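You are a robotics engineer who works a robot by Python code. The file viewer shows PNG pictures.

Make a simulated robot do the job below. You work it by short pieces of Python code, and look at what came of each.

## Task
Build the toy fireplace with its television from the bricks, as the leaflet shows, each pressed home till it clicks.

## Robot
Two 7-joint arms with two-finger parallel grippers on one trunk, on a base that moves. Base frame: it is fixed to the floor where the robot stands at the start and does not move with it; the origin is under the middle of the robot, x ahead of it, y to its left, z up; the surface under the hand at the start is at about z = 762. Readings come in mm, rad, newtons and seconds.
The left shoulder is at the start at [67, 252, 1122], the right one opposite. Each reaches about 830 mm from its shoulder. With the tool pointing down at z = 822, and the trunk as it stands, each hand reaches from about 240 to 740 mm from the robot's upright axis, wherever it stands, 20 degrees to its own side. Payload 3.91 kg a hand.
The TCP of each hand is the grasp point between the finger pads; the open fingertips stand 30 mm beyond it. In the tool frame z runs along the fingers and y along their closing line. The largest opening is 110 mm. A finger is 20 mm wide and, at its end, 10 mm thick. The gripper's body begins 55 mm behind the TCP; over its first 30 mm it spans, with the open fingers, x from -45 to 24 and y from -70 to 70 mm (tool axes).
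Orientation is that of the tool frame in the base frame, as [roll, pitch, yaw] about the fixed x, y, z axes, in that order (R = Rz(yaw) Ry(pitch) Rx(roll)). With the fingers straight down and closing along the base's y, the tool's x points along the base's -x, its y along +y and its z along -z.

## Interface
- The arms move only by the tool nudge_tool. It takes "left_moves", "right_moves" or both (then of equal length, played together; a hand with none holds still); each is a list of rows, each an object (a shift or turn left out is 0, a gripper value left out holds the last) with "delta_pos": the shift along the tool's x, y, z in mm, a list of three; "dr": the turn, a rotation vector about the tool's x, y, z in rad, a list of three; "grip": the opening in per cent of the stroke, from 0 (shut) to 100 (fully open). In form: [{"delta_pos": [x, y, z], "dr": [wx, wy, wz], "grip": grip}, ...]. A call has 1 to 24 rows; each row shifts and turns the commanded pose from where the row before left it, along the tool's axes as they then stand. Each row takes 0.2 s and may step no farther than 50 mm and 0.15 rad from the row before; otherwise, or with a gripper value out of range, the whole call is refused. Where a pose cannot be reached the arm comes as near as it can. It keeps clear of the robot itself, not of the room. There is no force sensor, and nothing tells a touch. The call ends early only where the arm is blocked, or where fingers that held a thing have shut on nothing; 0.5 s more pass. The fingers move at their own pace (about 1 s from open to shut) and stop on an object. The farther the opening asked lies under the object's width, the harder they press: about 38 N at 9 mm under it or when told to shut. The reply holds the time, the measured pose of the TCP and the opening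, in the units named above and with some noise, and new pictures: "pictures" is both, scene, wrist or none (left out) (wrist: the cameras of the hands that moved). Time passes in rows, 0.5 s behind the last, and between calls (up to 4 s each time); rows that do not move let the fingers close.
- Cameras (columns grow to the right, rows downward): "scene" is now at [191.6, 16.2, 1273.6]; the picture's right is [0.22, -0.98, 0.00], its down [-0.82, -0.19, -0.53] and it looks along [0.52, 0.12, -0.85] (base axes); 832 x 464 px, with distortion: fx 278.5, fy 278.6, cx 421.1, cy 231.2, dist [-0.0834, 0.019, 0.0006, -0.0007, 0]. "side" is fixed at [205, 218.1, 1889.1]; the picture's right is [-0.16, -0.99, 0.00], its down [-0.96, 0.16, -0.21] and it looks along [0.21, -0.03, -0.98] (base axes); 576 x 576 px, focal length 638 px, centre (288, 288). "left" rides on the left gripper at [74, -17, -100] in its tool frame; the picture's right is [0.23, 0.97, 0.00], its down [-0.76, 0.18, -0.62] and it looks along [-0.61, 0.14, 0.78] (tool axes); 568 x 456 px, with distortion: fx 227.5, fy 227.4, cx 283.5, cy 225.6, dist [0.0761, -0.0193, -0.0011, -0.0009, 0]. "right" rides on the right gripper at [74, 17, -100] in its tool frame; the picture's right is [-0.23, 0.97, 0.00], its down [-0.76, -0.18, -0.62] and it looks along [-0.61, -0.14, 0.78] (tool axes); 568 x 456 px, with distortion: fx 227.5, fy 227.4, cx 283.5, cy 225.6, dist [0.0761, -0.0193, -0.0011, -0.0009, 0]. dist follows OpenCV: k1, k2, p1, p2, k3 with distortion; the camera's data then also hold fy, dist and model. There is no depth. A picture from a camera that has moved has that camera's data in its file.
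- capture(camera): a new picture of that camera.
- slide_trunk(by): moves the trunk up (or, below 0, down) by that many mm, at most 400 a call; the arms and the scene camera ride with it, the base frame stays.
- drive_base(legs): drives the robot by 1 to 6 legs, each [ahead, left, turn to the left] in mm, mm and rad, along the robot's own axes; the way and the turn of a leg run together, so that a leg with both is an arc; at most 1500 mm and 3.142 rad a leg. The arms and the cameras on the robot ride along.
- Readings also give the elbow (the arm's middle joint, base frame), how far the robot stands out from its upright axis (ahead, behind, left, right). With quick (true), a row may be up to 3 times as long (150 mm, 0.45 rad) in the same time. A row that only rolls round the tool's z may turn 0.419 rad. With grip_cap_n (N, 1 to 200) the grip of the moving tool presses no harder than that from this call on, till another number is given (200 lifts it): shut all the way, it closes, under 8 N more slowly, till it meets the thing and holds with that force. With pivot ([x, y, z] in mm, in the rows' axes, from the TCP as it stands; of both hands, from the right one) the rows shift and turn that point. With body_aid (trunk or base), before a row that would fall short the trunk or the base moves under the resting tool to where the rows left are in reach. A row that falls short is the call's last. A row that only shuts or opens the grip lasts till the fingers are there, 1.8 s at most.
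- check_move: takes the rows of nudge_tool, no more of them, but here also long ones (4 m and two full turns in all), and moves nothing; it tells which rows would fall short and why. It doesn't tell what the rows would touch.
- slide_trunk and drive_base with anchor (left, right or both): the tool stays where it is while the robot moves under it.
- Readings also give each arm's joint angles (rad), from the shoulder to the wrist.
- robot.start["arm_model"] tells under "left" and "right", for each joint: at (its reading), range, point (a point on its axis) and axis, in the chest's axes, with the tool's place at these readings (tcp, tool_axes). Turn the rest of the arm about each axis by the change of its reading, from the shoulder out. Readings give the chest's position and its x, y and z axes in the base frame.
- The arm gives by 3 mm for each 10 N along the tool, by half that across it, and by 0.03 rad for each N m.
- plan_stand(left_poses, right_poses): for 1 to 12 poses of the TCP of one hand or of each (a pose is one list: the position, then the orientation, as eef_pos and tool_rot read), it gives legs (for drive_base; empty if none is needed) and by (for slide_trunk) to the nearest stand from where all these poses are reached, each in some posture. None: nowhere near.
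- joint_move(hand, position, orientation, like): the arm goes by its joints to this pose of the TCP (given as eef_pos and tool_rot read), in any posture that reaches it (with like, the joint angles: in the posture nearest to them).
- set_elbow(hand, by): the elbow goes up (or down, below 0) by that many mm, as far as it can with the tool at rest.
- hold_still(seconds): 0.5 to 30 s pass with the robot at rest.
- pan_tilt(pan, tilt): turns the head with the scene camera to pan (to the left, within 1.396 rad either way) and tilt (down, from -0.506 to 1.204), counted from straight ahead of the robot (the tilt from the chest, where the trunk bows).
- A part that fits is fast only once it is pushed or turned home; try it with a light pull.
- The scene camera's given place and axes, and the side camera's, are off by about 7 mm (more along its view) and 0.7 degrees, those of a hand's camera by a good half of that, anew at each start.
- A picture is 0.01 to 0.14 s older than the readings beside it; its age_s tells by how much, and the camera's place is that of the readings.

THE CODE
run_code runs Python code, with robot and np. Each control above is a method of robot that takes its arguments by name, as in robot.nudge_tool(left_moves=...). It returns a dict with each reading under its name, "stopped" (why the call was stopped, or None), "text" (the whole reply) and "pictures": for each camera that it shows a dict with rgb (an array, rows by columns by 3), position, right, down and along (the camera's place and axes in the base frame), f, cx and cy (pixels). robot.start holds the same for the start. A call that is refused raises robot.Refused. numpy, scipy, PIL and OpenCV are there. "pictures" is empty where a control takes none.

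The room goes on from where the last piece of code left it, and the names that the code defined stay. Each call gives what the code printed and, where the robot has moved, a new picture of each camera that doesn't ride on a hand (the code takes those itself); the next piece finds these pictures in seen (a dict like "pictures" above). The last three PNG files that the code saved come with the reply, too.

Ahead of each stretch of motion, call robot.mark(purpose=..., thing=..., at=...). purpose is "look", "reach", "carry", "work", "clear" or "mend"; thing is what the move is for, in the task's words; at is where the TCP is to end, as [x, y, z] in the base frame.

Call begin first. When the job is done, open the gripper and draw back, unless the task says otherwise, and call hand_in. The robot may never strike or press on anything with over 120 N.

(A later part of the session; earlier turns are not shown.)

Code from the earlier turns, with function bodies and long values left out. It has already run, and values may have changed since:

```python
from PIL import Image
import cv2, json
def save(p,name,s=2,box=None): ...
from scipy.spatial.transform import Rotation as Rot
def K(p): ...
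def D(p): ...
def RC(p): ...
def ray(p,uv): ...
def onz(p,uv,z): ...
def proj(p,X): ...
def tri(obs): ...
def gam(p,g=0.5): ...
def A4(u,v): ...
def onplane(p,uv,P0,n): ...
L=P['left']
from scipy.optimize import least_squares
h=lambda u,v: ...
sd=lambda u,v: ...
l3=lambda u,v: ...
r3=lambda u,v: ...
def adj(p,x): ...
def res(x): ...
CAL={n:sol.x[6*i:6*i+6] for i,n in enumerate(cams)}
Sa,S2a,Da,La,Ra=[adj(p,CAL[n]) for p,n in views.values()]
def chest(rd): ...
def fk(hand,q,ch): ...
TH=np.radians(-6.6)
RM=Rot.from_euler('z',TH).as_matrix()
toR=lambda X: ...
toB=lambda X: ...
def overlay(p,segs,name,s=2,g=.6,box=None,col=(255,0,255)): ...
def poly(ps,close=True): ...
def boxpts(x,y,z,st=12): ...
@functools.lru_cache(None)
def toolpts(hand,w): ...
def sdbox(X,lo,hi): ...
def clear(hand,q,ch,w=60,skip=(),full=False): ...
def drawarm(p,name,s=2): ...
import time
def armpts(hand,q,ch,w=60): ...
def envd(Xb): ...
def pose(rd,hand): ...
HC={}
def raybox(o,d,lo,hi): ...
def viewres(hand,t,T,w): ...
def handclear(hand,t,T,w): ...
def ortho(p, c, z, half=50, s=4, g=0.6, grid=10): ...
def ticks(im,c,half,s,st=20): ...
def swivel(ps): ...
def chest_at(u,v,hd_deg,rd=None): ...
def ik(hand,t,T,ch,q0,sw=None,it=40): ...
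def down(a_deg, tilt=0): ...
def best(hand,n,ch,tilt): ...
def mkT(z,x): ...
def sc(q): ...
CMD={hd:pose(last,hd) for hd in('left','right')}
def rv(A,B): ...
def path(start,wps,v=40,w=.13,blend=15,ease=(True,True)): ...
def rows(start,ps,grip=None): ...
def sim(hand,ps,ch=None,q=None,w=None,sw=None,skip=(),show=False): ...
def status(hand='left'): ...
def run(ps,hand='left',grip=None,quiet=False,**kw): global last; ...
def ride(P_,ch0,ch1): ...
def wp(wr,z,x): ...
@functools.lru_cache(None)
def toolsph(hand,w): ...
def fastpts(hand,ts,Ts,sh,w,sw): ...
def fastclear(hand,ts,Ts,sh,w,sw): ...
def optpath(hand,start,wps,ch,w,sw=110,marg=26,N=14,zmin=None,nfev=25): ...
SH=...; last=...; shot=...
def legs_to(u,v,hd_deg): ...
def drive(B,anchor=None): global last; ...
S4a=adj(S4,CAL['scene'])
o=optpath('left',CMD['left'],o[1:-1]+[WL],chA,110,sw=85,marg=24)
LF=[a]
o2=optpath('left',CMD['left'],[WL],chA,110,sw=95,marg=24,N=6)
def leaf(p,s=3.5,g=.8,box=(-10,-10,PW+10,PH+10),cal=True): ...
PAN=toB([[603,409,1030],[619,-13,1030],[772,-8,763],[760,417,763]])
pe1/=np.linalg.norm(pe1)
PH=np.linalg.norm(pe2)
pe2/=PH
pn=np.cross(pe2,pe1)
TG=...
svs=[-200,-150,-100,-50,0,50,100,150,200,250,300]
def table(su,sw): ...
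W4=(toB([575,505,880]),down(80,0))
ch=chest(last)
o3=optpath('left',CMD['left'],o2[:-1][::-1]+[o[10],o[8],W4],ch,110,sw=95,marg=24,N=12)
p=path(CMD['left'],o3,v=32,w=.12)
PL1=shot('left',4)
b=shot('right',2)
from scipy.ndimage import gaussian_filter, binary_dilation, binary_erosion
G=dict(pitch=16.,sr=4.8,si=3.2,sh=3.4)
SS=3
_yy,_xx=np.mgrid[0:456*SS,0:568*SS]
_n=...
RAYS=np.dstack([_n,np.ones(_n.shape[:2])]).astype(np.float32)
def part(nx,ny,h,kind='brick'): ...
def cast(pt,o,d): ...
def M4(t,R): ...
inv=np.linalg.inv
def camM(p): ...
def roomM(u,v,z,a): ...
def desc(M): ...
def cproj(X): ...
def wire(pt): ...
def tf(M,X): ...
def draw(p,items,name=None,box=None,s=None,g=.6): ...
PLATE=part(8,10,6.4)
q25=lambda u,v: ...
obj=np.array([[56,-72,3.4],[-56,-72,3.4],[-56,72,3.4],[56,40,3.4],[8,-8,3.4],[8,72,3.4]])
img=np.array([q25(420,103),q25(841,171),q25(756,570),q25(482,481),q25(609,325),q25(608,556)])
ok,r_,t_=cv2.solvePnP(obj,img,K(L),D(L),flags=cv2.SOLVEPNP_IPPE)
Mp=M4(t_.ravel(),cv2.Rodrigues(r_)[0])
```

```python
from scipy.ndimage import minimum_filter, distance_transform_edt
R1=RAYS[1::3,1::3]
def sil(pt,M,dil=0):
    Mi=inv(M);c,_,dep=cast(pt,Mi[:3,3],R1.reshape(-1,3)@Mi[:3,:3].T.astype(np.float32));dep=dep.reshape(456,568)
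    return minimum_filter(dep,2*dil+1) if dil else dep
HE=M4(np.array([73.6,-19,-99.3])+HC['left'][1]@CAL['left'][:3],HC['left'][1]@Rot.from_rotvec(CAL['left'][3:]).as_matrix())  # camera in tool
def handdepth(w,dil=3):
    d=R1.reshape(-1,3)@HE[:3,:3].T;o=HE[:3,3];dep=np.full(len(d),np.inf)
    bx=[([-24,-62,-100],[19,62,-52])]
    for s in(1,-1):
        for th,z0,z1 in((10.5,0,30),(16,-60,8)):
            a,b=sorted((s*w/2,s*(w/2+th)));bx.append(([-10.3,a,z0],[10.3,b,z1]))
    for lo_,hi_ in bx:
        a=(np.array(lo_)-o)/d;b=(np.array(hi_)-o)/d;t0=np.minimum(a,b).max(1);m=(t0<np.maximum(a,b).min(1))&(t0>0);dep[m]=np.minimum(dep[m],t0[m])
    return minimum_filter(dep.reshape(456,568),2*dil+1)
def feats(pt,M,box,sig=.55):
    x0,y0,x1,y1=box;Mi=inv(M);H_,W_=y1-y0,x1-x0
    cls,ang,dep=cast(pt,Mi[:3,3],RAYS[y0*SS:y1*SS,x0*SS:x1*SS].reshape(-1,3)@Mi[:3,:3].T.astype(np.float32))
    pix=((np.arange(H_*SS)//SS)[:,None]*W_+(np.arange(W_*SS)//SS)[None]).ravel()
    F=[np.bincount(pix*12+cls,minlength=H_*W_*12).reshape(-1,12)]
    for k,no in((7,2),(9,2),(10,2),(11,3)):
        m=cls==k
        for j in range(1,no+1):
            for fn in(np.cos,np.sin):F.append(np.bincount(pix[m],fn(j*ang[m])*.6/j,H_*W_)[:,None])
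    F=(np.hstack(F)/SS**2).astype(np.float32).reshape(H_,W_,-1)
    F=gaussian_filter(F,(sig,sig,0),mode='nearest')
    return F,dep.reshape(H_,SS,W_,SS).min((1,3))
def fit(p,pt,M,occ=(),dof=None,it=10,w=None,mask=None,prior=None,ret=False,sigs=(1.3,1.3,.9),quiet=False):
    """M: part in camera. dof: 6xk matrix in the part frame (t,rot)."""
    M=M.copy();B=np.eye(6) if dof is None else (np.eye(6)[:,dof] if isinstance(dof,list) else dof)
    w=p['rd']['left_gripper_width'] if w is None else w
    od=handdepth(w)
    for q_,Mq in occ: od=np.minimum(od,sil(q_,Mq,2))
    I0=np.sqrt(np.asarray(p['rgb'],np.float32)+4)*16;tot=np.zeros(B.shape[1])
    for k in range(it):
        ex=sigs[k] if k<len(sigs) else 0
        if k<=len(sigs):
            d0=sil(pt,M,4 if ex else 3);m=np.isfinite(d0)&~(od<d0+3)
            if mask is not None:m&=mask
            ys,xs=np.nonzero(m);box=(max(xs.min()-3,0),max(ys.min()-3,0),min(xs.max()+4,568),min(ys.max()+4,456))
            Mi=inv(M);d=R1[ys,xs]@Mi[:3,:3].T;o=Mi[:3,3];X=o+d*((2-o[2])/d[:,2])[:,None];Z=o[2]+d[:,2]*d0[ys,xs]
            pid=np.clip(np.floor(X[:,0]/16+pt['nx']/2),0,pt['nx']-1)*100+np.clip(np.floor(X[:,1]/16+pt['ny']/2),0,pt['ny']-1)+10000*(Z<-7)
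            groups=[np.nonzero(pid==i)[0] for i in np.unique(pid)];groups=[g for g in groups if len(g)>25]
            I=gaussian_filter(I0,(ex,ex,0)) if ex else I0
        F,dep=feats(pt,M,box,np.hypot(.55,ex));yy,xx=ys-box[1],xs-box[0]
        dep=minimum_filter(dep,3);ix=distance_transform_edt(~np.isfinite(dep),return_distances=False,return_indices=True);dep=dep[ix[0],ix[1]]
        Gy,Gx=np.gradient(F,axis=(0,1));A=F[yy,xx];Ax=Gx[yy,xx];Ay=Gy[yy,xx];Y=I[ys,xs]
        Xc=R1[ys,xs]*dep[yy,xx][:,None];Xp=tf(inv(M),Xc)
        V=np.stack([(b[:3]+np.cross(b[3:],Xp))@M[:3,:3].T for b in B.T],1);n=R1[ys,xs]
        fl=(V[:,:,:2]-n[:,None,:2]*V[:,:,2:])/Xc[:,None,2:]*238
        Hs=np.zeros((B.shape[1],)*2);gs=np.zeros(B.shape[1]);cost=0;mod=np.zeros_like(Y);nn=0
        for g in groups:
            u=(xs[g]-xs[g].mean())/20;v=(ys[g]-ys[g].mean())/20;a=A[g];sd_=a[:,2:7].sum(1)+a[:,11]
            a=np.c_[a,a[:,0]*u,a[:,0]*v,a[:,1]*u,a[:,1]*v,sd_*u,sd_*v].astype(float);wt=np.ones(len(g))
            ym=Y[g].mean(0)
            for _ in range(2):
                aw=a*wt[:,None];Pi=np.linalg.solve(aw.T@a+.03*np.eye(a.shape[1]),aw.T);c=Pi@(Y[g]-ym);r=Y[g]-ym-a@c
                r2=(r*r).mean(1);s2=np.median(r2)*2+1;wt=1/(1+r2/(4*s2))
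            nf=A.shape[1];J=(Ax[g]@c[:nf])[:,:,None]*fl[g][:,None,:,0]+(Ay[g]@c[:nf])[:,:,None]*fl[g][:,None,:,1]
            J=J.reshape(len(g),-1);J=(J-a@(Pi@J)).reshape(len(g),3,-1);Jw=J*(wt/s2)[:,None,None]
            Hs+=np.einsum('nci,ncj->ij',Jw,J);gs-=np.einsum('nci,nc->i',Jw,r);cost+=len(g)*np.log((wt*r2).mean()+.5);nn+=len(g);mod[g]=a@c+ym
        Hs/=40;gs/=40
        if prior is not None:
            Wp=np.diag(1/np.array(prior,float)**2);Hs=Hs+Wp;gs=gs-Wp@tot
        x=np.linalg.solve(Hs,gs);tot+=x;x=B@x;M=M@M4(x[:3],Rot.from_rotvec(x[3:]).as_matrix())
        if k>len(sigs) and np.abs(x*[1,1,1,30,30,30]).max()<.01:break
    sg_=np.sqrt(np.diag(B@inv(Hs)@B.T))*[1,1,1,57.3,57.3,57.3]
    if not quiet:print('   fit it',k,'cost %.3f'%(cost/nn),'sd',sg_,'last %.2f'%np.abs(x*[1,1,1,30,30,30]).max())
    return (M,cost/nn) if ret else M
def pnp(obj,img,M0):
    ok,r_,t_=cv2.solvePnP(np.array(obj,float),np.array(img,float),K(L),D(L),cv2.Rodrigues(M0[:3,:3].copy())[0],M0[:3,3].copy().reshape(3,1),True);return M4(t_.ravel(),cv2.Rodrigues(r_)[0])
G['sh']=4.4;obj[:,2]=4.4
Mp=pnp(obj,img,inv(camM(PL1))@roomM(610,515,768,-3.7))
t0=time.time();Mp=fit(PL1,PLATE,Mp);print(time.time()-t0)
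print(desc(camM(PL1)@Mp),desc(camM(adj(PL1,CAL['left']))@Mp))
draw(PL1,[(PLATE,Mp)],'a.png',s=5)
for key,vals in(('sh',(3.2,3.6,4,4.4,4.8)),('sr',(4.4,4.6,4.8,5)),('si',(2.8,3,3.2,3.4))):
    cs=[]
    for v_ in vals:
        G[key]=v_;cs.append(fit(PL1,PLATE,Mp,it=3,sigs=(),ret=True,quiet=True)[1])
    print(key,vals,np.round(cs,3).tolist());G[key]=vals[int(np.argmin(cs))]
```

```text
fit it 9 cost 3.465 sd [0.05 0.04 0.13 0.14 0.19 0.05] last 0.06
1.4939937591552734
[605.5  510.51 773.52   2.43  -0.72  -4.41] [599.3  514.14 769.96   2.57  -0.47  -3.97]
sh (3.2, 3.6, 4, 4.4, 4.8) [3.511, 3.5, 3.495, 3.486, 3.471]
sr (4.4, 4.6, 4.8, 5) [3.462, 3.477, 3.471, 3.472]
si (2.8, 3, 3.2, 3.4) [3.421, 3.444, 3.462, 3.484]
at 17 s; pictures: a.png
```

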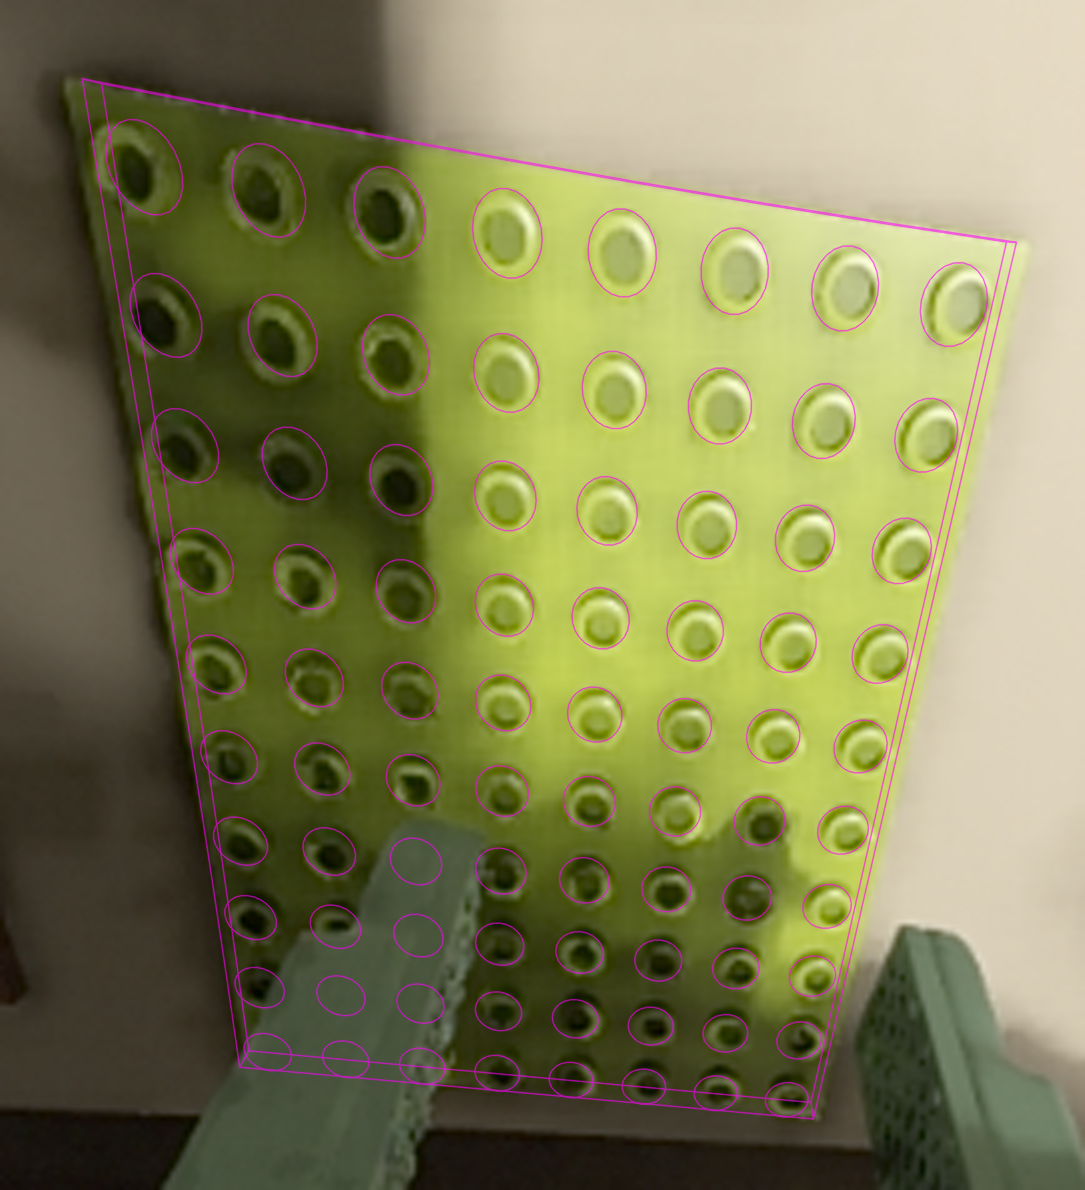

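```python
G.update(sr=4.7,si=3.1,sh=4.0)
stu={(0,0):(420,103),(1,0):(485,115),(2,0):(548,125),(3,0):(609,135),(4,0):(669,146),(5,0):(727,155),(6,0):(784,163),(7,0):(841,171),(0,1):(434,181),(7,1):(826,238),(7,2):(813,296),(7,3):(801,346),(7,4):(792,393),(7,5):(783,435),(7,6):(775,473),(7,7):(768,508),(7,9):(756,570),(0,3):(454,303),(0,4):(462,355),(0,7):(482,481),(3,3):(609,325),(3,9):(608,556)}
obj=np.array([[56-16*i,-72+16*j,4.0] for i,j in stu]);img=np.array([q25(*v) for v in stu.values()])
Mp=pnp(obj,img,inv(camM(PL1))@roomM(610,515,768,-3.7));print((cproj(tf(Mp,obj))-img).T)
print(desc(camM(PL1)@Mp),desc(camM(adj(PL1,CAL['left']))@Mp))
Mp=fit(PL1,PLATE,Mp,it=30,sigs=(.8,))
print(desc(camM(PL1)@Mp),desc(camM(adj(PL1,CAL['left']))@Mp))
draw(PL1,[(PLATE,Mp)],'a.png',s=5)
for key,vals in(('sh',(3.2,3.6,4,4.4,4.8)),('sr',(4.4,4.6,4.8,5)),('si',(2.8,3,3.2,3.4))):
    cs=[]
    for v_ in vals:
        G[key]=v_;cs.append(fit(PL1,PLATE,Mp,it=6,sigs=(),ret=True,quiet=True)[1])
    print(key,vals,np.round(cs,3).tolist());G[key]=vals[int(np.argmin(cs))]
```

```text
[[ 0.16  0.09  0.05  0.1  -0.08  0.01  0.05 -0.28 -0.2  -0.15 -0.09  0.18 -0.25 -0.26 -0.32 -0.48 -0.86  0.31  0.55  0.61  0.29  0.3 ]
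 [-0.1  -0.29  0.07  0.17 -0.39 -0.42 -0.3  -0.4  -0.66 -0.32  0.02  0.82  0.55  0.4   0.26 -0.02 -0.71  0.63  0.56  0.32  0.12  0.27]]
[604.51 509.79 777.66  -0.05  -1.33  -4.01] [598.34 513.41 774.1    0.09  -1.08  -3.58]
   fit it 4 cost 3.144 sd [0.03 0.03 0.08 0.08 0.1  0.03] last 0.01
[604.73 510.5  777.06  -0.26  -0.57  -4.16] [598.55 514.12 773.5   -0.12  -0.32  -3.73]
sh (3.2, 3.6, 4, 4.4, 4.8) [3.152, 3.144, 3.147, 3.155, 3.17]
sr (4.4, 4.6, 4.8, 5) [3.151, 3.126, 3.172, 3.242]
si (2.8, 3, 3.2, 3.4) [3.149, 3.12, 3.155, 3.219]
at 17 s; pictures: a.png
```

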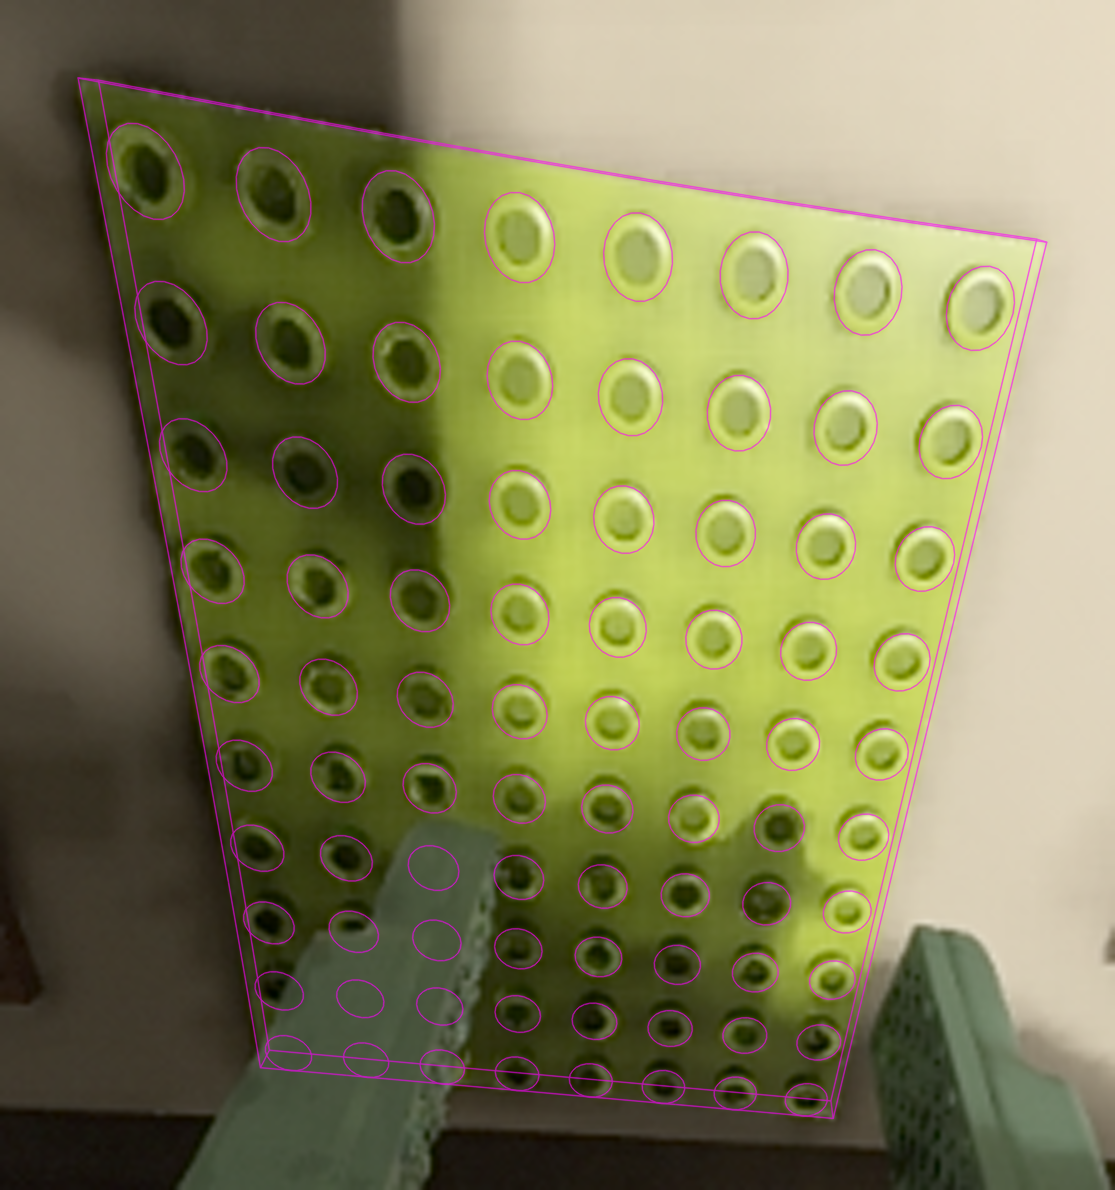

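```python
G.update(sr=4.65,si=3.0,sh=3.6)
WP=camM(adj(PL1,CAL['left']))@Mp
L['rd']=dict(robot.start);L['cam']='left'
def mfit(p,pt,M,offs,**kw):
    best=None
    for o_ in offs:
        M1,c=fit(p,pt,M@M4(o_[:3],Rot.from_euler('z',np.radians(o_[3] if len(o_)>3 else 0)).as_matrix()),ret=True,quiet=True,**kw)
        if best is None or c<best[1]:best=(M1,c)
    print('   mfit cost %.3f'%best[1]);return best[0]
OF=[(0,0,0),(2.5,0,0),(-2.5,0,0),(0,2.5,0),(0,-2.5,0)]
OBS=[(PL1,Mp)];ims=[]
for p in(SH[0],LF[0],L):
    M=inv(camM(adj(p,CAL['left'])))@WP
    M=mfit(p,PLATE,M,OF,dof=[0,1,2,5],it=10);M=fit(p,PLATE,M,it=12,sigs=(),prior=[9,9,9,.01,.01,.05]);OBS.append((p,M))
    print(desc(camM(p)@M),desc(camM(adj(p,CAL['left']))@M));ims.append(draw(p,[(PLATE,M)],s=4))
def tile_(ims,name):
    H_=max(i.shape[0] for i in ims);Image.fromarray(np.hstack([np.pad(i,((0,H_-i.shape[0]),(0,4),(0,0))) for i in ims])).save(name)
tile_(ims,'a.png')
def crop(p,box,s,g=.6): return cv2.resize(gam(p,g)[box[1]:box[3],box[0]:box[2]],None,fx=s,fy=s,interpolation=cv2.INTER_CUBIC)
tile_([crop(L,(120,150,200,270),9),crop(L,(340,190,420,310),9)],'b.png')
tile_([crop(PL1,(175,160,255,280),9),crop(PL1,(300,180,380,300),9)],'c.png')
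```

```text
mfit cost 2.936
   fit it 3 cost 2.917 sd [0.23 0.23 0.37 0.15 0.16 0.08] last 0.01
[607.75 505.46 775.84  -0.27   0.21  -4.11] [606.02 513.25 772.38   0.     0.27  -3.66]
   mfit cost 3.258
   fit it 11 cost 3.305 sd [0.5  0.32 1.77 0.56 0.56 0.33] last 0.16
[601.36 514.02 773.44   0.29  -0.72  -4.16] [596.91 507.65 769.28  -0.06  -0.37  -3.99]
   mfit cost 2.896
   fit it 11 cost 2.898 sd [1.13 1.   1.37 0.29 0.3  0.16] last 0.02
[608.13 502.95 772.63  -0.29  -0.02  -4.35] [608.07 512.34 770.63  -0.01  -0.08  -3.91]
at 17 s; pictures: a.png, b.png, c.png
```

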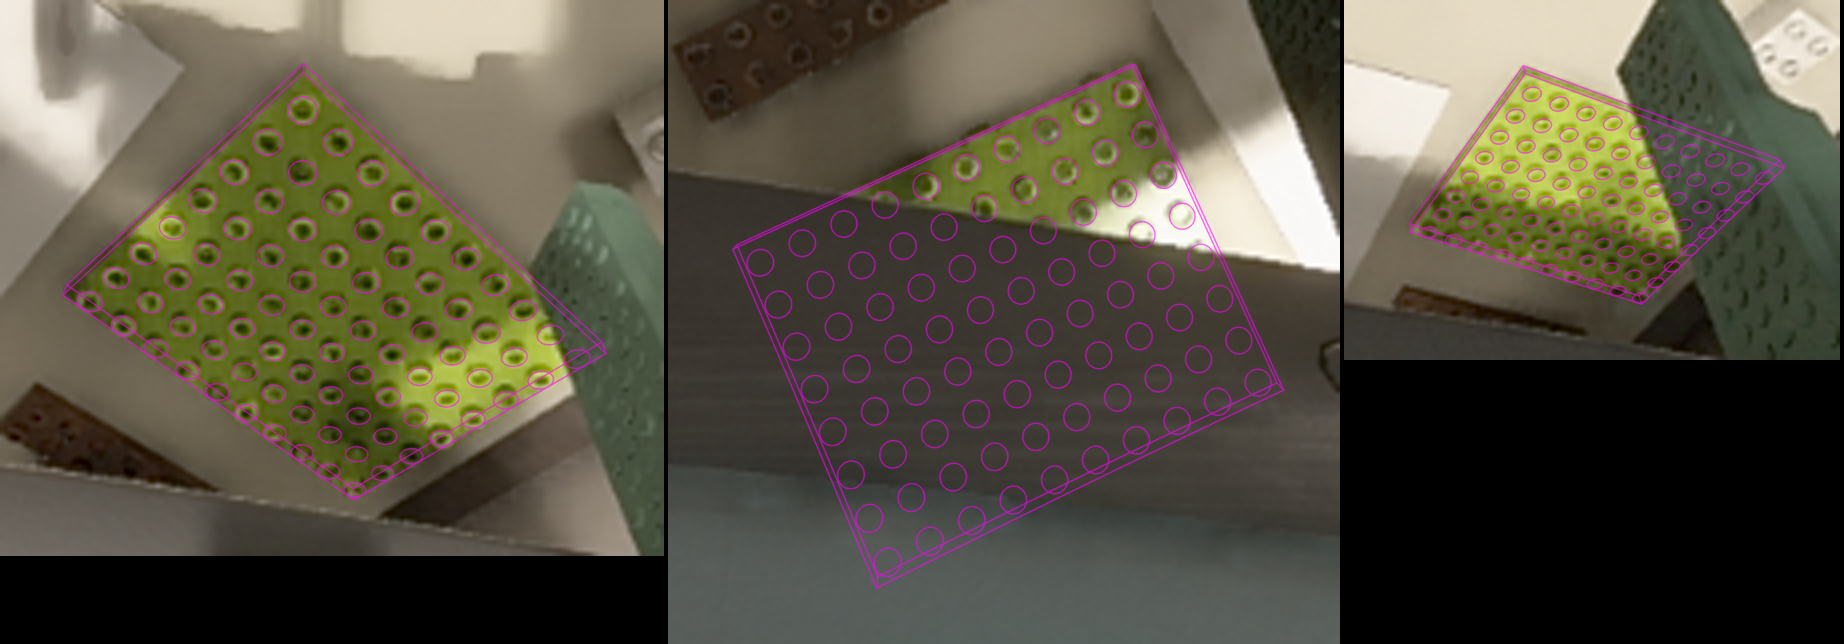

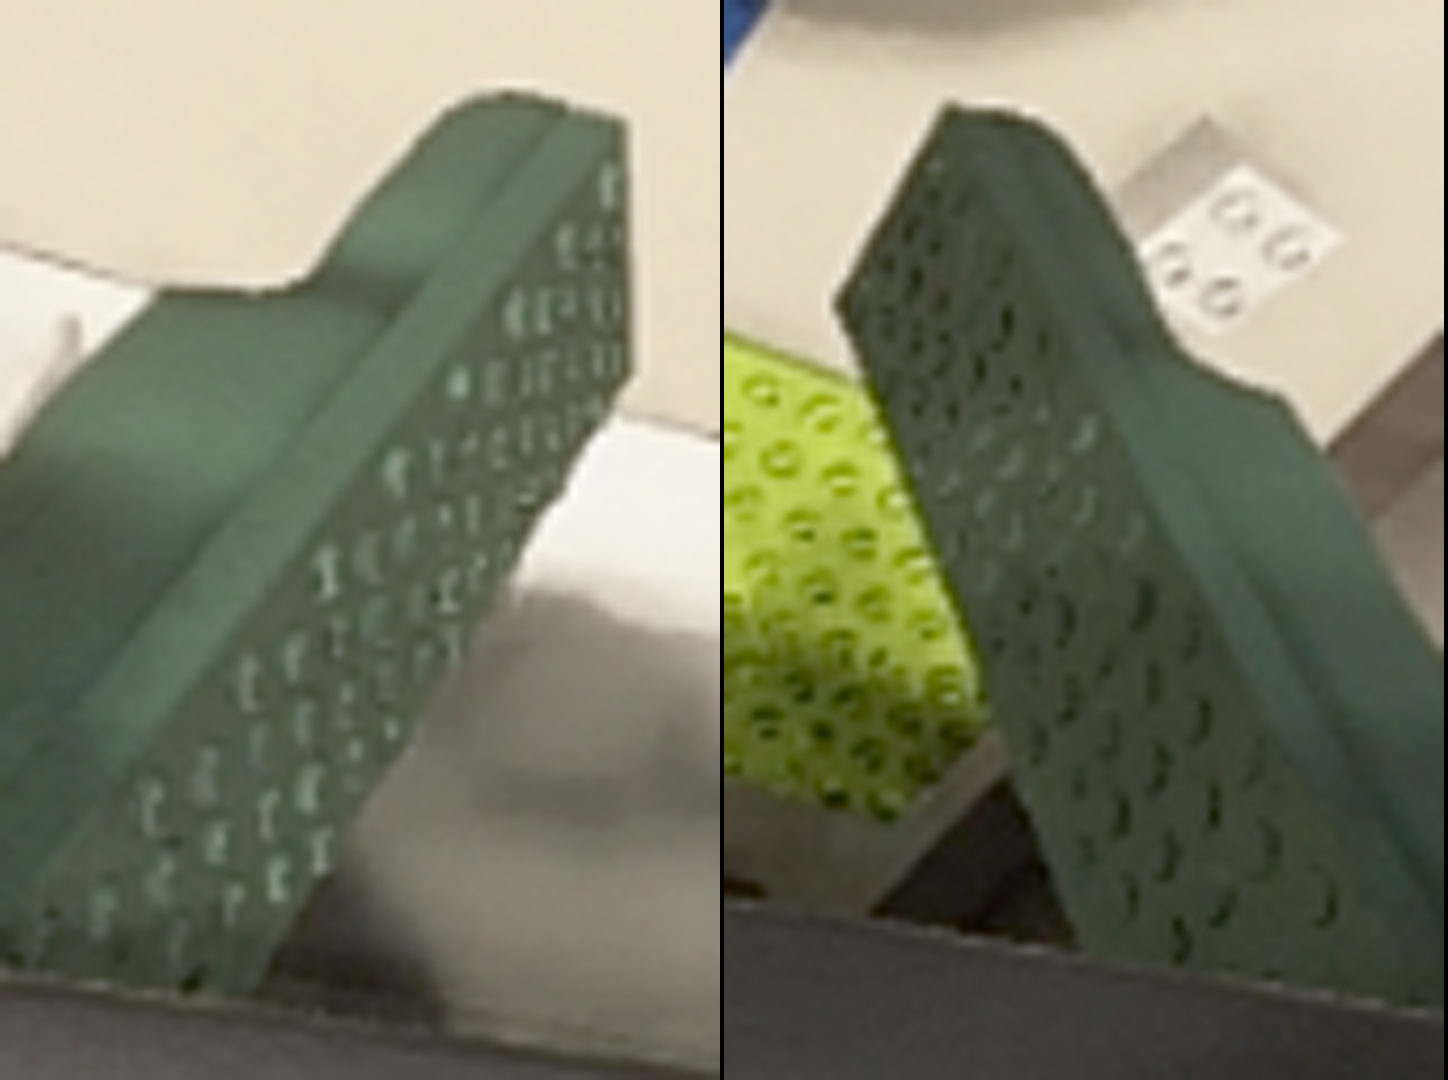

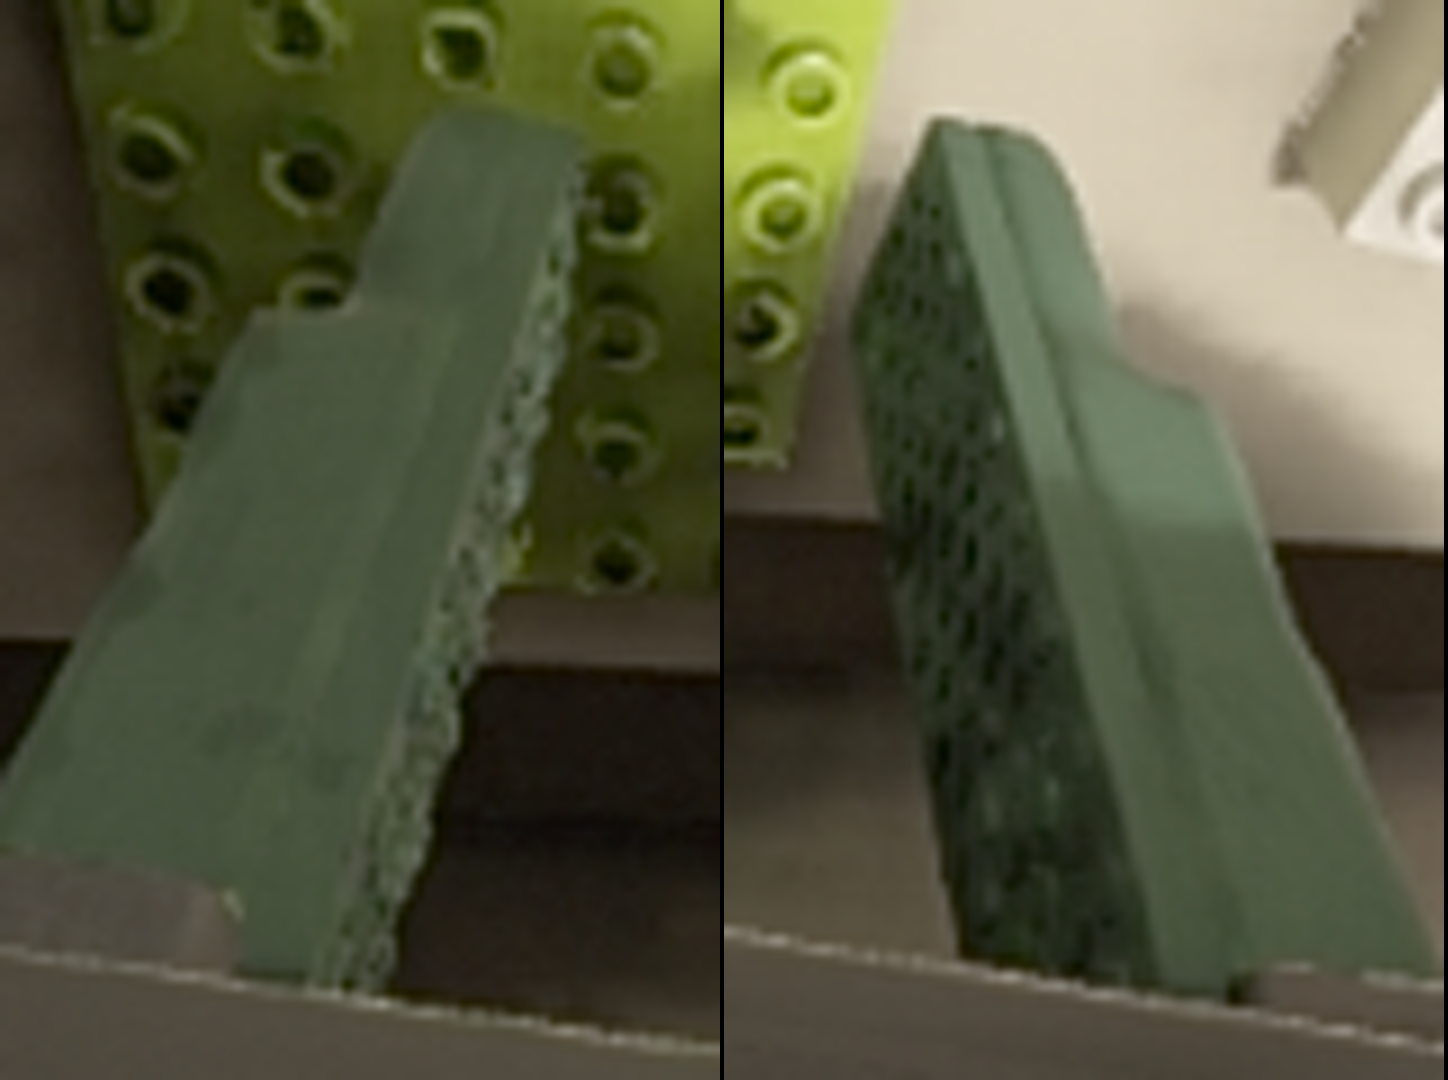

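```python
for p in[L]+[s_ for s_ in SH if s_['cam']=='left']:
    Mx=inv(M4(*pose(p['rd'],'left')))@camM(p);t1,T1=fk('left',p['rd']['left_joint angles'],chest(p['rd']))[:2]
    print(Mx[:3,3],np.degrees(rv(HC['left'][1],Mx[:3,:3])),(p['position']-t1)@T1)
for i in range(4):
    c_=robot.capture(camera='left')['pictures']['left'];print(c_['position'],c_['along']*100)
c9=lambda o,u,v:[o[0]+(u+.5)/9-.5,o[1]+(v+.5)/9-.5]
TIP=[((1,-55.1),c9((120,150),627,115)),((-1,-55.1),c9((120,150),635,378)),((1,55.1),c9((340,190),222,100)),((-1,55.1),c9((340,190),109,306)),((1,-26.05),c9((175,160),587,133)),((1,26.05),c9((300,180),209,115)),((-1,26.05),c9((300,180),124,325))]
HN=M4([73.5,-18.5,-99.5],HC['left'][1])
def dM(x): return M4(x[:3],Rot.from_rotvec(x[3:6]).as_matrix())
def lg(M): return np.r_[M[:3,3],Rot.from_matrix(M[:3,:3]).as_rotvec()]
def toolM(p): return camM(p)@inv(HN)
def calib(OBS,fixs=None):
    gp=np.array([[x,y,0] for x in(-56,0,56) for y in(-72,0,72)]);vis=[]
    for p,M in OBS:
        uv=cproj(tf(M,gp));vis.append((uv[:,1]<285)&(uv[:,1]>0))
    def f(x):
        H_=HN@dM(x[:6]);W=roomM(*x[6:10]);s=fixs or x[10];out=[x[:6]/[3,3,4,.006,.006,.006],[(x[10]-1)/.03,(x[11]-10)/.5]]
        out.append((cproj(tf(inv(H_),[[a*x[11],y,30] for (a,y),_ in TIP]))-[u for _,u in TIP]).ravel()/.4)
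        for i,(p,M) in enumerate(OBS):
            e=x[12+6*i:18+6*i];out.append(e/[.7,.7,.7,.002,.002,.002])
            out.append((cproj(tf(inv(toolM(p)@dM(e)@H_)@W,gp*s))-cproj(tf(M,gp)))[vis[i]].ravel()/.2)
        return np.concatenate(out)
    s=least_squares(f,np.r_[np.zeros(6),605,512,770,-4,1,10,np.zeros(6*len(OBS))],x_scale='jac');x=s.x;sdv=np.sqrt(np.diag(inv(s.jac.T@s.jac)))
    print('cost',s.cost,'HE',(HN@dM(x[:6]))[:3,3],np.degrees(x[3:6]),'plate',x[6:10],'scale %.4f'%x[10],x[11],'\nsd',sdv[:3],sdv[6:10],'%.4f'%sdv[10]);print(x[12:].reshape(-1,6)*[1,1,1,57,57,57]);print('tip',s.fun[8:8+2*len(TIP)]*.4)
    return HN@dM(x[:6]),roomM(*x[6:10])
calib(OBS);HE,WP=calib(OBS,1.0)
```

```text
[ 72.95 -18.65 -98.31] [ 0. -0. -0.] [ 73.81 -18.54 -99.05]
[ 73.63 -19.27 -99.74] [-0.13  0.08 -0.06] [ 74.14 -18.87 -99.4 ]
[ 74.52 -15.61 -99.86] [-0.18  0.21 -0.  ] [ 73.35 -14.9  -99.19]
[ 75.75 -17.86 -98.67] [-0.07  0.11 -0.01] [ 74.9  -16.73 -98.26]
[ 74.31 -16.82 -99.46] [ 0.03  0.18 -0.17] [  75.57  -16.99 -100.39]
[625.7 358.3 978. ] [  4.41  62.   -78.34]
[625.7 358.3 978. ] [  4.41  62.   -78.34]
[625.7 358.3 978. ] [  4.41  62.   -78.34]
[625.7 358.3 978. ] [  4.41  62.   -78.34]
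cost 14.397713862245734 HE [ 76.21 -15.67 -96.81] [-0.3  0.5 -0.3] plate [600.25 507.6  777.2   -3.65] scale 0.9875 9.714425040739984 
sd [0.31 0.29 0.3 ] [0.51 0.52 0.91 0.12] 0.0029
[[ 0.71 -0.82  0.01 -0.05  0.03  0.05]
 [ 0.66  0.18  0.12  0.01  0.02  0.03]
 [-0.53 -0.35 -0.28  0.03 -0.06  0.02]
 [-0.26  0.3  -0.22 -0.03 -0.02 -0.06]]
tip [ 0.09  0.52 -0.    0.03  0.39 -0.02  0.34 -0.14  0.49 -0.1  -0.56 -0.47 -0.68  0.14]
cost 23.706694189888466 HE [ 76.12 -15.58 -97.02] [-0.2   0.46 -0.25] plate [601.19 508.86 774.27  -3.72] scale 1.0000 9.729598307896888 
sd [0.31 0.29 0.3 ] [0.47 0.44 0.61 0.12] 0.0300
[[ 0.23 -1.32  0.48 -0.04 -0.02  0.06]
 [ 1.53  0.24 -0.15 -0.03  0.02  0.02]
 [-0.2  -1.48  0.2   0.12 -0.    0.1 ]
 [ 0.72 -0.2  -0.43 -0.06  0.01 -0.1 ]]
tip [ 0.21  0.65  0.13  0.19  0.38 -0.05  0.35 -0.12  0.54 -0.03 -0.56 -0.47 -0.66  0.19]
at 17 s; pictures: none, as the robot has not moved
```

```python
def cw(p): return toolM(p)@HE
def calp(p):
    q=dict(p);M=cw(p);q['position']=M[:3,3];q['right'],q['down'],q['along']=M[:3,:3].T;return q
B22=part(2,2,19.2);BROWN=part(2,8,6.4);B24=part(2,4,19.2);TILE=part(2,4,6.4,'tile');SLOPE=part(2,2,19.2,'slope');ROUND=part(1,1,19.2,'round')
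def from_pts(p,obj,img,ref,z=None):
    """pose (in camera) of a level part from picked points; ref: a level frame in camera"""
    def mk(x):return ref@M4([x[0],x[1],x[2] if z is None else z],Rot.from_euler('z',x[3]).as_matrix())
    s=min((least_squares(lambda x:(cproj(tf(mk(x),obj))-img).ravel(),[0,0,0,a]) for a in(0,1.5,3,-1.5)),key=lambda s:s.cost);print('   pts rms %.2f'%np.sqrt(np.mean(s.fun**2)));return mk(s.x)
def rel(A,B):
    M=inv(A)@B;return np.r_[M[:3,3],Rot.from_matrix(M[:3,:3]).as_euler('xyz',degrees=True)]
Mp=fit(PL1,PLATE,Mp,sigs=())
Mw=from_pts(PL1,[[8,-8,3.6],[-8,-8,3.6],[-8,8,3.6],[8,8,3.6]],[q25(976,472),q25(1016,482),q25(990,518),q25(952,509)],Mp);Mw=fit(PL1,B22,Mw,dof=[0,1,2,5],sigs=(.8,),it=15);print('white',rel(Mp,Mw),desc(cw(PL1)@Mw))
Mb=from_pts(PL1,[[8,-56,3.6],[-8,-56,3.6],[8,56,3.6],[-8,56,3.6]],[q25(117,156),q25(182,162),q25(290,509),q25(334,511)],Mp);Mb=fit(PL1,BROWN,Mb,dof=[0,1,2,5],sigs=(.8,),it=15);print('brown',rel(Mp,Mb),desc(cw(PL1)@Mb))
for hh in(5.6,6.4,7.2,8,9.6):print(hh,fit(PL1,part(2,8,hh),Mb,dof=[0,1,2,5],sigs=(),ret=True,quiet=True)[1],fit(SH[0],part(8,10,hh),OBS[1][1],dof=[0,1,2,5],sigs=(),ret=True,quiet=True)[1])
tile_([draw(PL1,[(B22,Mw)]),draw(PL1,[(BROWN,Mb)],g=.45)],'a.png')
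p=SH[0];ref=OBS[1][1];ims=[]
o4=[[8,-8,3.6],[-8,-8,3.6],[-8,8,3.6],[8,8,3.6]]
for n,im_ in(('grey',[h(331,101),h(357,75),h(386,118),h(362,142)]),('blue',[h(628,202),h(655,169),h(677,199),h(652,228)]),('white',[h(771,385),h(802,373),h(812,393),h(783,406)])):
    M=fit(p,B22,from_pts(p,o4,im_,ref,12.8),dof=[0,1,2,5],it=20);print(n,rel(ref,M),desc(cw(p)@M));ims.append(draw(p,[(B22,M)],s=7))
tile_(ims,'b.png')
```

```text
fit it 2 cost 3.122 sd [0.03 0.03 0.07 0.08 0.09 0.03] last 0.00
   pts rms 0.08
   fit it 9 cost 2.242 sd [0.34 0.2  0.47 0.   0.   0.18] last 0.00
white [-133.06   17.11   13.79    0.      0.    -10.97] [468.19 534.9  788.28  -0.08  -0.23 -14.62]
   pts rms 0.11
   fit it 4 cost 2.088 sd [0.17 0.07 0.22 0.   0.   0.06] last 0.00
brown [127.49   6.51  -0.59   0.     0.     3.03] [727.59 507.65 774.88  -0.14  -0.2   -0.63]
5.6 2.124802906646035 2.9095106615293997
6.4 2.08006170229571 2.9067391966148883
7.2 2.1493383983919165 2.913788771446014
8 2.2210172809043476 2.9122129805392047
9.6 2.2947541938800073 2.9292160169949346
   pts rms 0.25
   fit it 18 cost 2.478 sd [0.25 0.14 0.66 0.   0.   0.18] last 0.01
grey [ -74.14 -233.19   12.46    0.      0.    -14.35] [514.25 281.37 786.63  -0.06   0.22 -17.97]
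   pts rms 0.43
   fit it 4 cost 3.486 sd [0.08 0.31 1.56 0.   0.   0.42] last 0.01
blue [-141.28 -115.66   10.09    0.      0.      1.27] [454.64 402.9  784.53   0.01   0.23  -2.34]
   pts rms 0.48
   fit it 19 cost 2.240 sd [0.1  0.99 1.36 0.   0.   0.39] last 0.07
white [-133.85   18.51   11.67    0.      0.    -10.25] [470.51 536.34 786.09  -0.04   0.23 -13.87]
at 17 s; pictures: a.png, b.png
```

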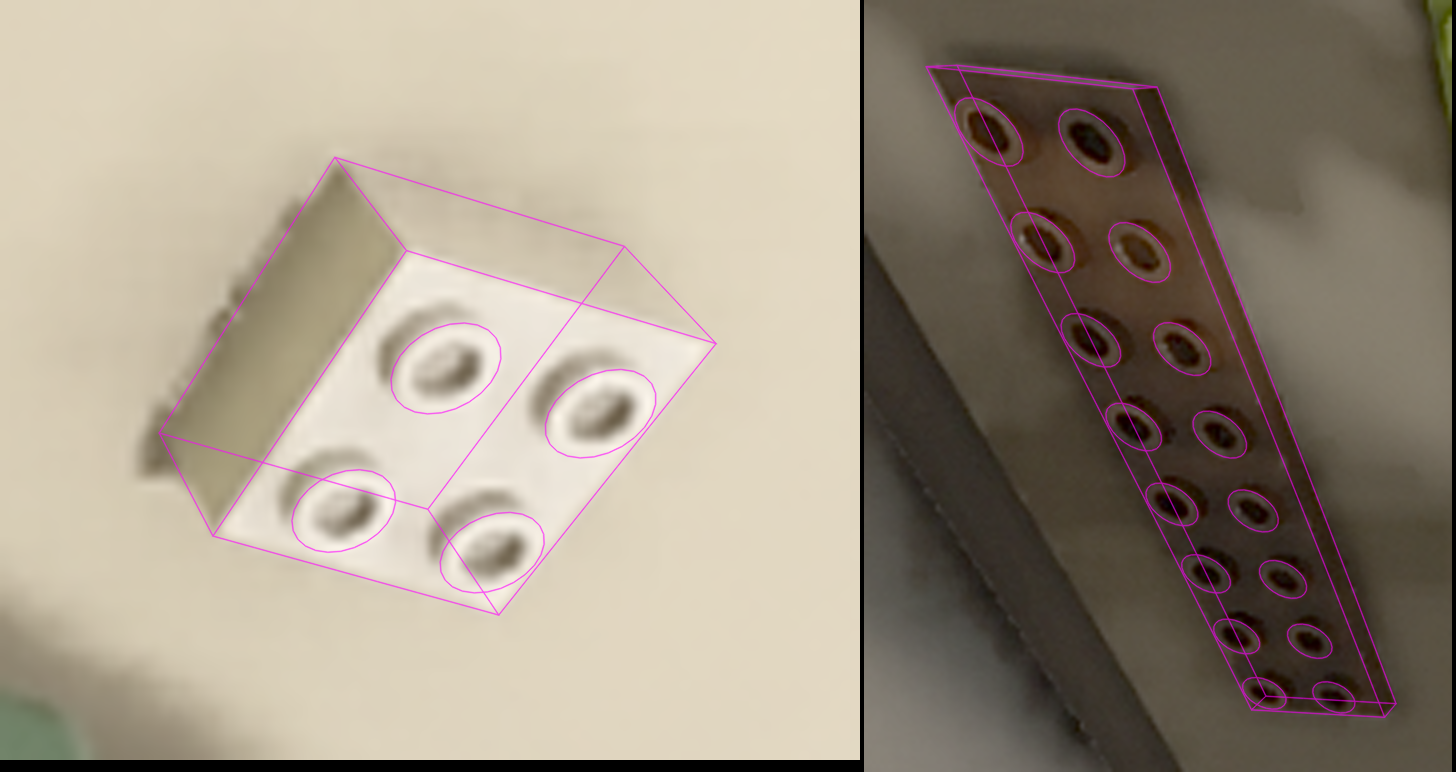

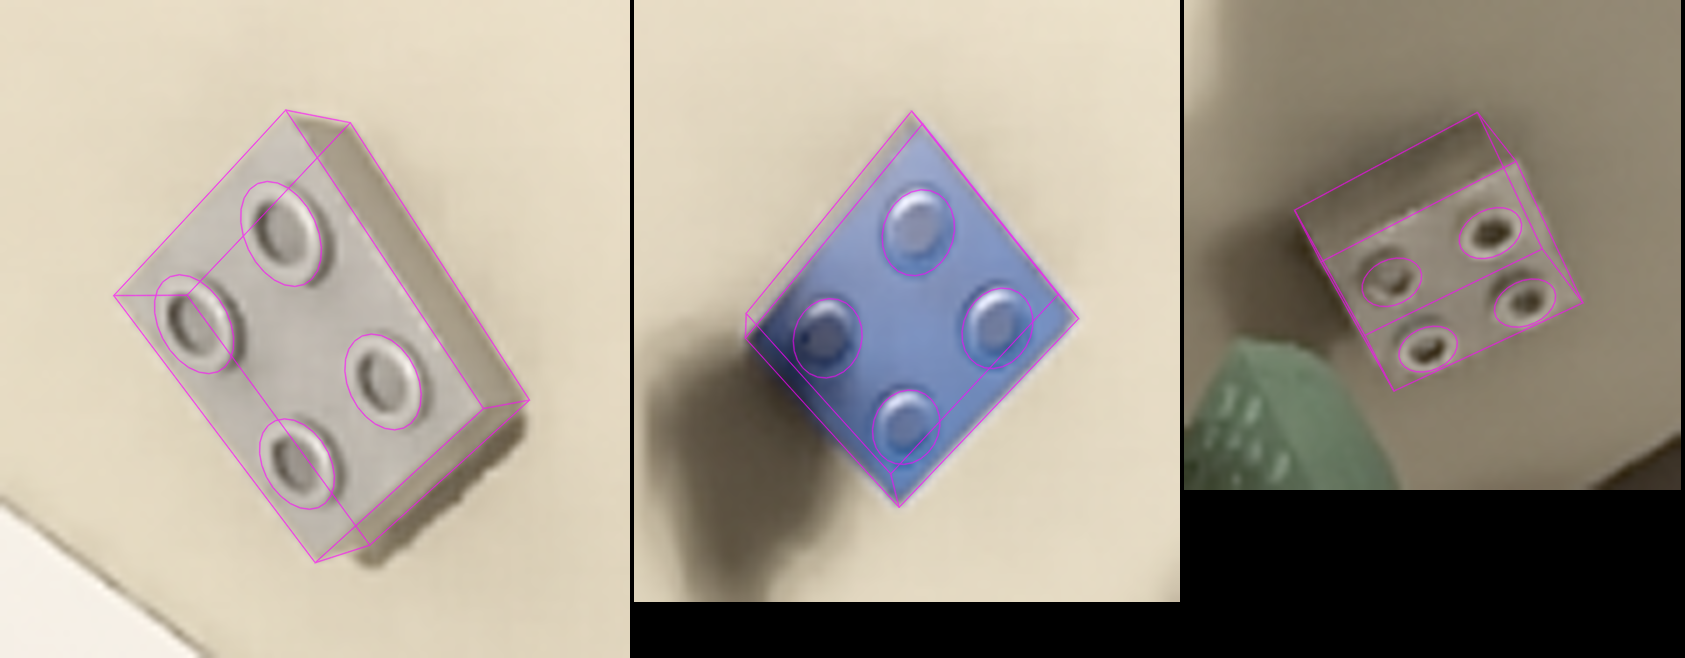

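```python
cP,c0,c1,cS,cL=calp(PL1),calp(LF[0]),calp(LF[1]),calp(SH[0]),calp(L)
def T_(n,o):
    X,e=tri([(p,np.array(u)) for p,u in o]);print(n,toR(X),e)
T_('matBL',[(cP,q25(245,567)),(c0,h(359,462))])
T_('matFL',[(cP,q25(1141,611)),(cS,h(1050,311)),(cL,l3(1420,217))])
T_('tabBL',[(cP,q25(231,608)),(c0,h(293,450))])
T_('standFL',[(cS,h(533,346)),(cL,l3(932,384))])
T_('panTL',[(c0,h(1122,727)),(S4a,[175.5,273.5]),(S2a,h(633,438))])
for z in(762,768):
    print(z,toR(onz(cP,[q25(231,608),q25(0,152),q25(1075,650),q25(700,633)],z)),toR(onz(c0,[h(293,450),h(800,170)],z)),toR(onz(c1,[q25(1047,35),q25(600,300),q25(0,697)],z)),toR(onz(cS,[h(1046,360),h(820,484)],z)))
print(toR(onz(cS,[h(533,346),h(400,508),h(77,0)],769)),toR(onz(c1,[q25(868,202)],769)),toR(onz(cL,[l3(201,190)],769)))
overlay(c0,poly(PAN),'a.png',g=.5);overlay(c1,poly(PAN),'b.png',g=.5)
```

```text
matBL [774.5  602.01 769.89] [array([-0.6, -0.5]), array([-0.3,  0.5])]
matFL [358.87 608.13 768.55] [array([-0.3, -0. ]), array([ 0.2, -0.9]), array([0.2, 0.4])]
tabBL [808.33 644.73 753.38] [array([-0.1, -0.1]), array([-0.1,  0.1])]
standFL [562.52 407.83 762.62] [array([-0.2,  0. ]), array([ 0.1, -0. ])]
panTL [ 611.49  414.99 1022.95] [array([ 1.2, 15.2]), array([ 3.4, -0.5]), array([ 0.3, -0.2])]
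762 [[799.31 636.35 762.  ]
 [780.92 454.92 762.  ]
 [370.32 643.43 762.  ]
 [569.74 642.76 762.  ]] [[805.89 640.65 762.  ]
 [817.59 206.03 762.  ]] [[ 793.81 -266.01  762.  ]
 [ 800.99  197.9   762.  ]
 [ 780.2   527.65  762.  ]] [[370.13 645.45 762.  ]
 [508.11 640.99 762.  ]]
768 [[793.06 630.44 768.  ]
 [775.19 454.1  768.  ]
 [376.13 637.31 768.  ]
 [569.94 636.66 768.  ]] [[804.15 637.89 768.  ]
 [815.65 210.8  768.  ]] [[ 793.04 -255.51  768.  ]
 [ 800.1   200.55  768.  ]
 [ 779.65  524.71  768.  ]] [[371.63 639.22 768.  ]
 [506.61 634.86 768.  ]]
[[559.49 406.86 769.  ]
 [751.62 410.86 769.  ]
 [564.94 167.43 769.  ]] [[764.24 -17.65 769.  ]] [[570.54 -14.75 769.  ]]
at 17 s; pictures: a.png, b.png
```

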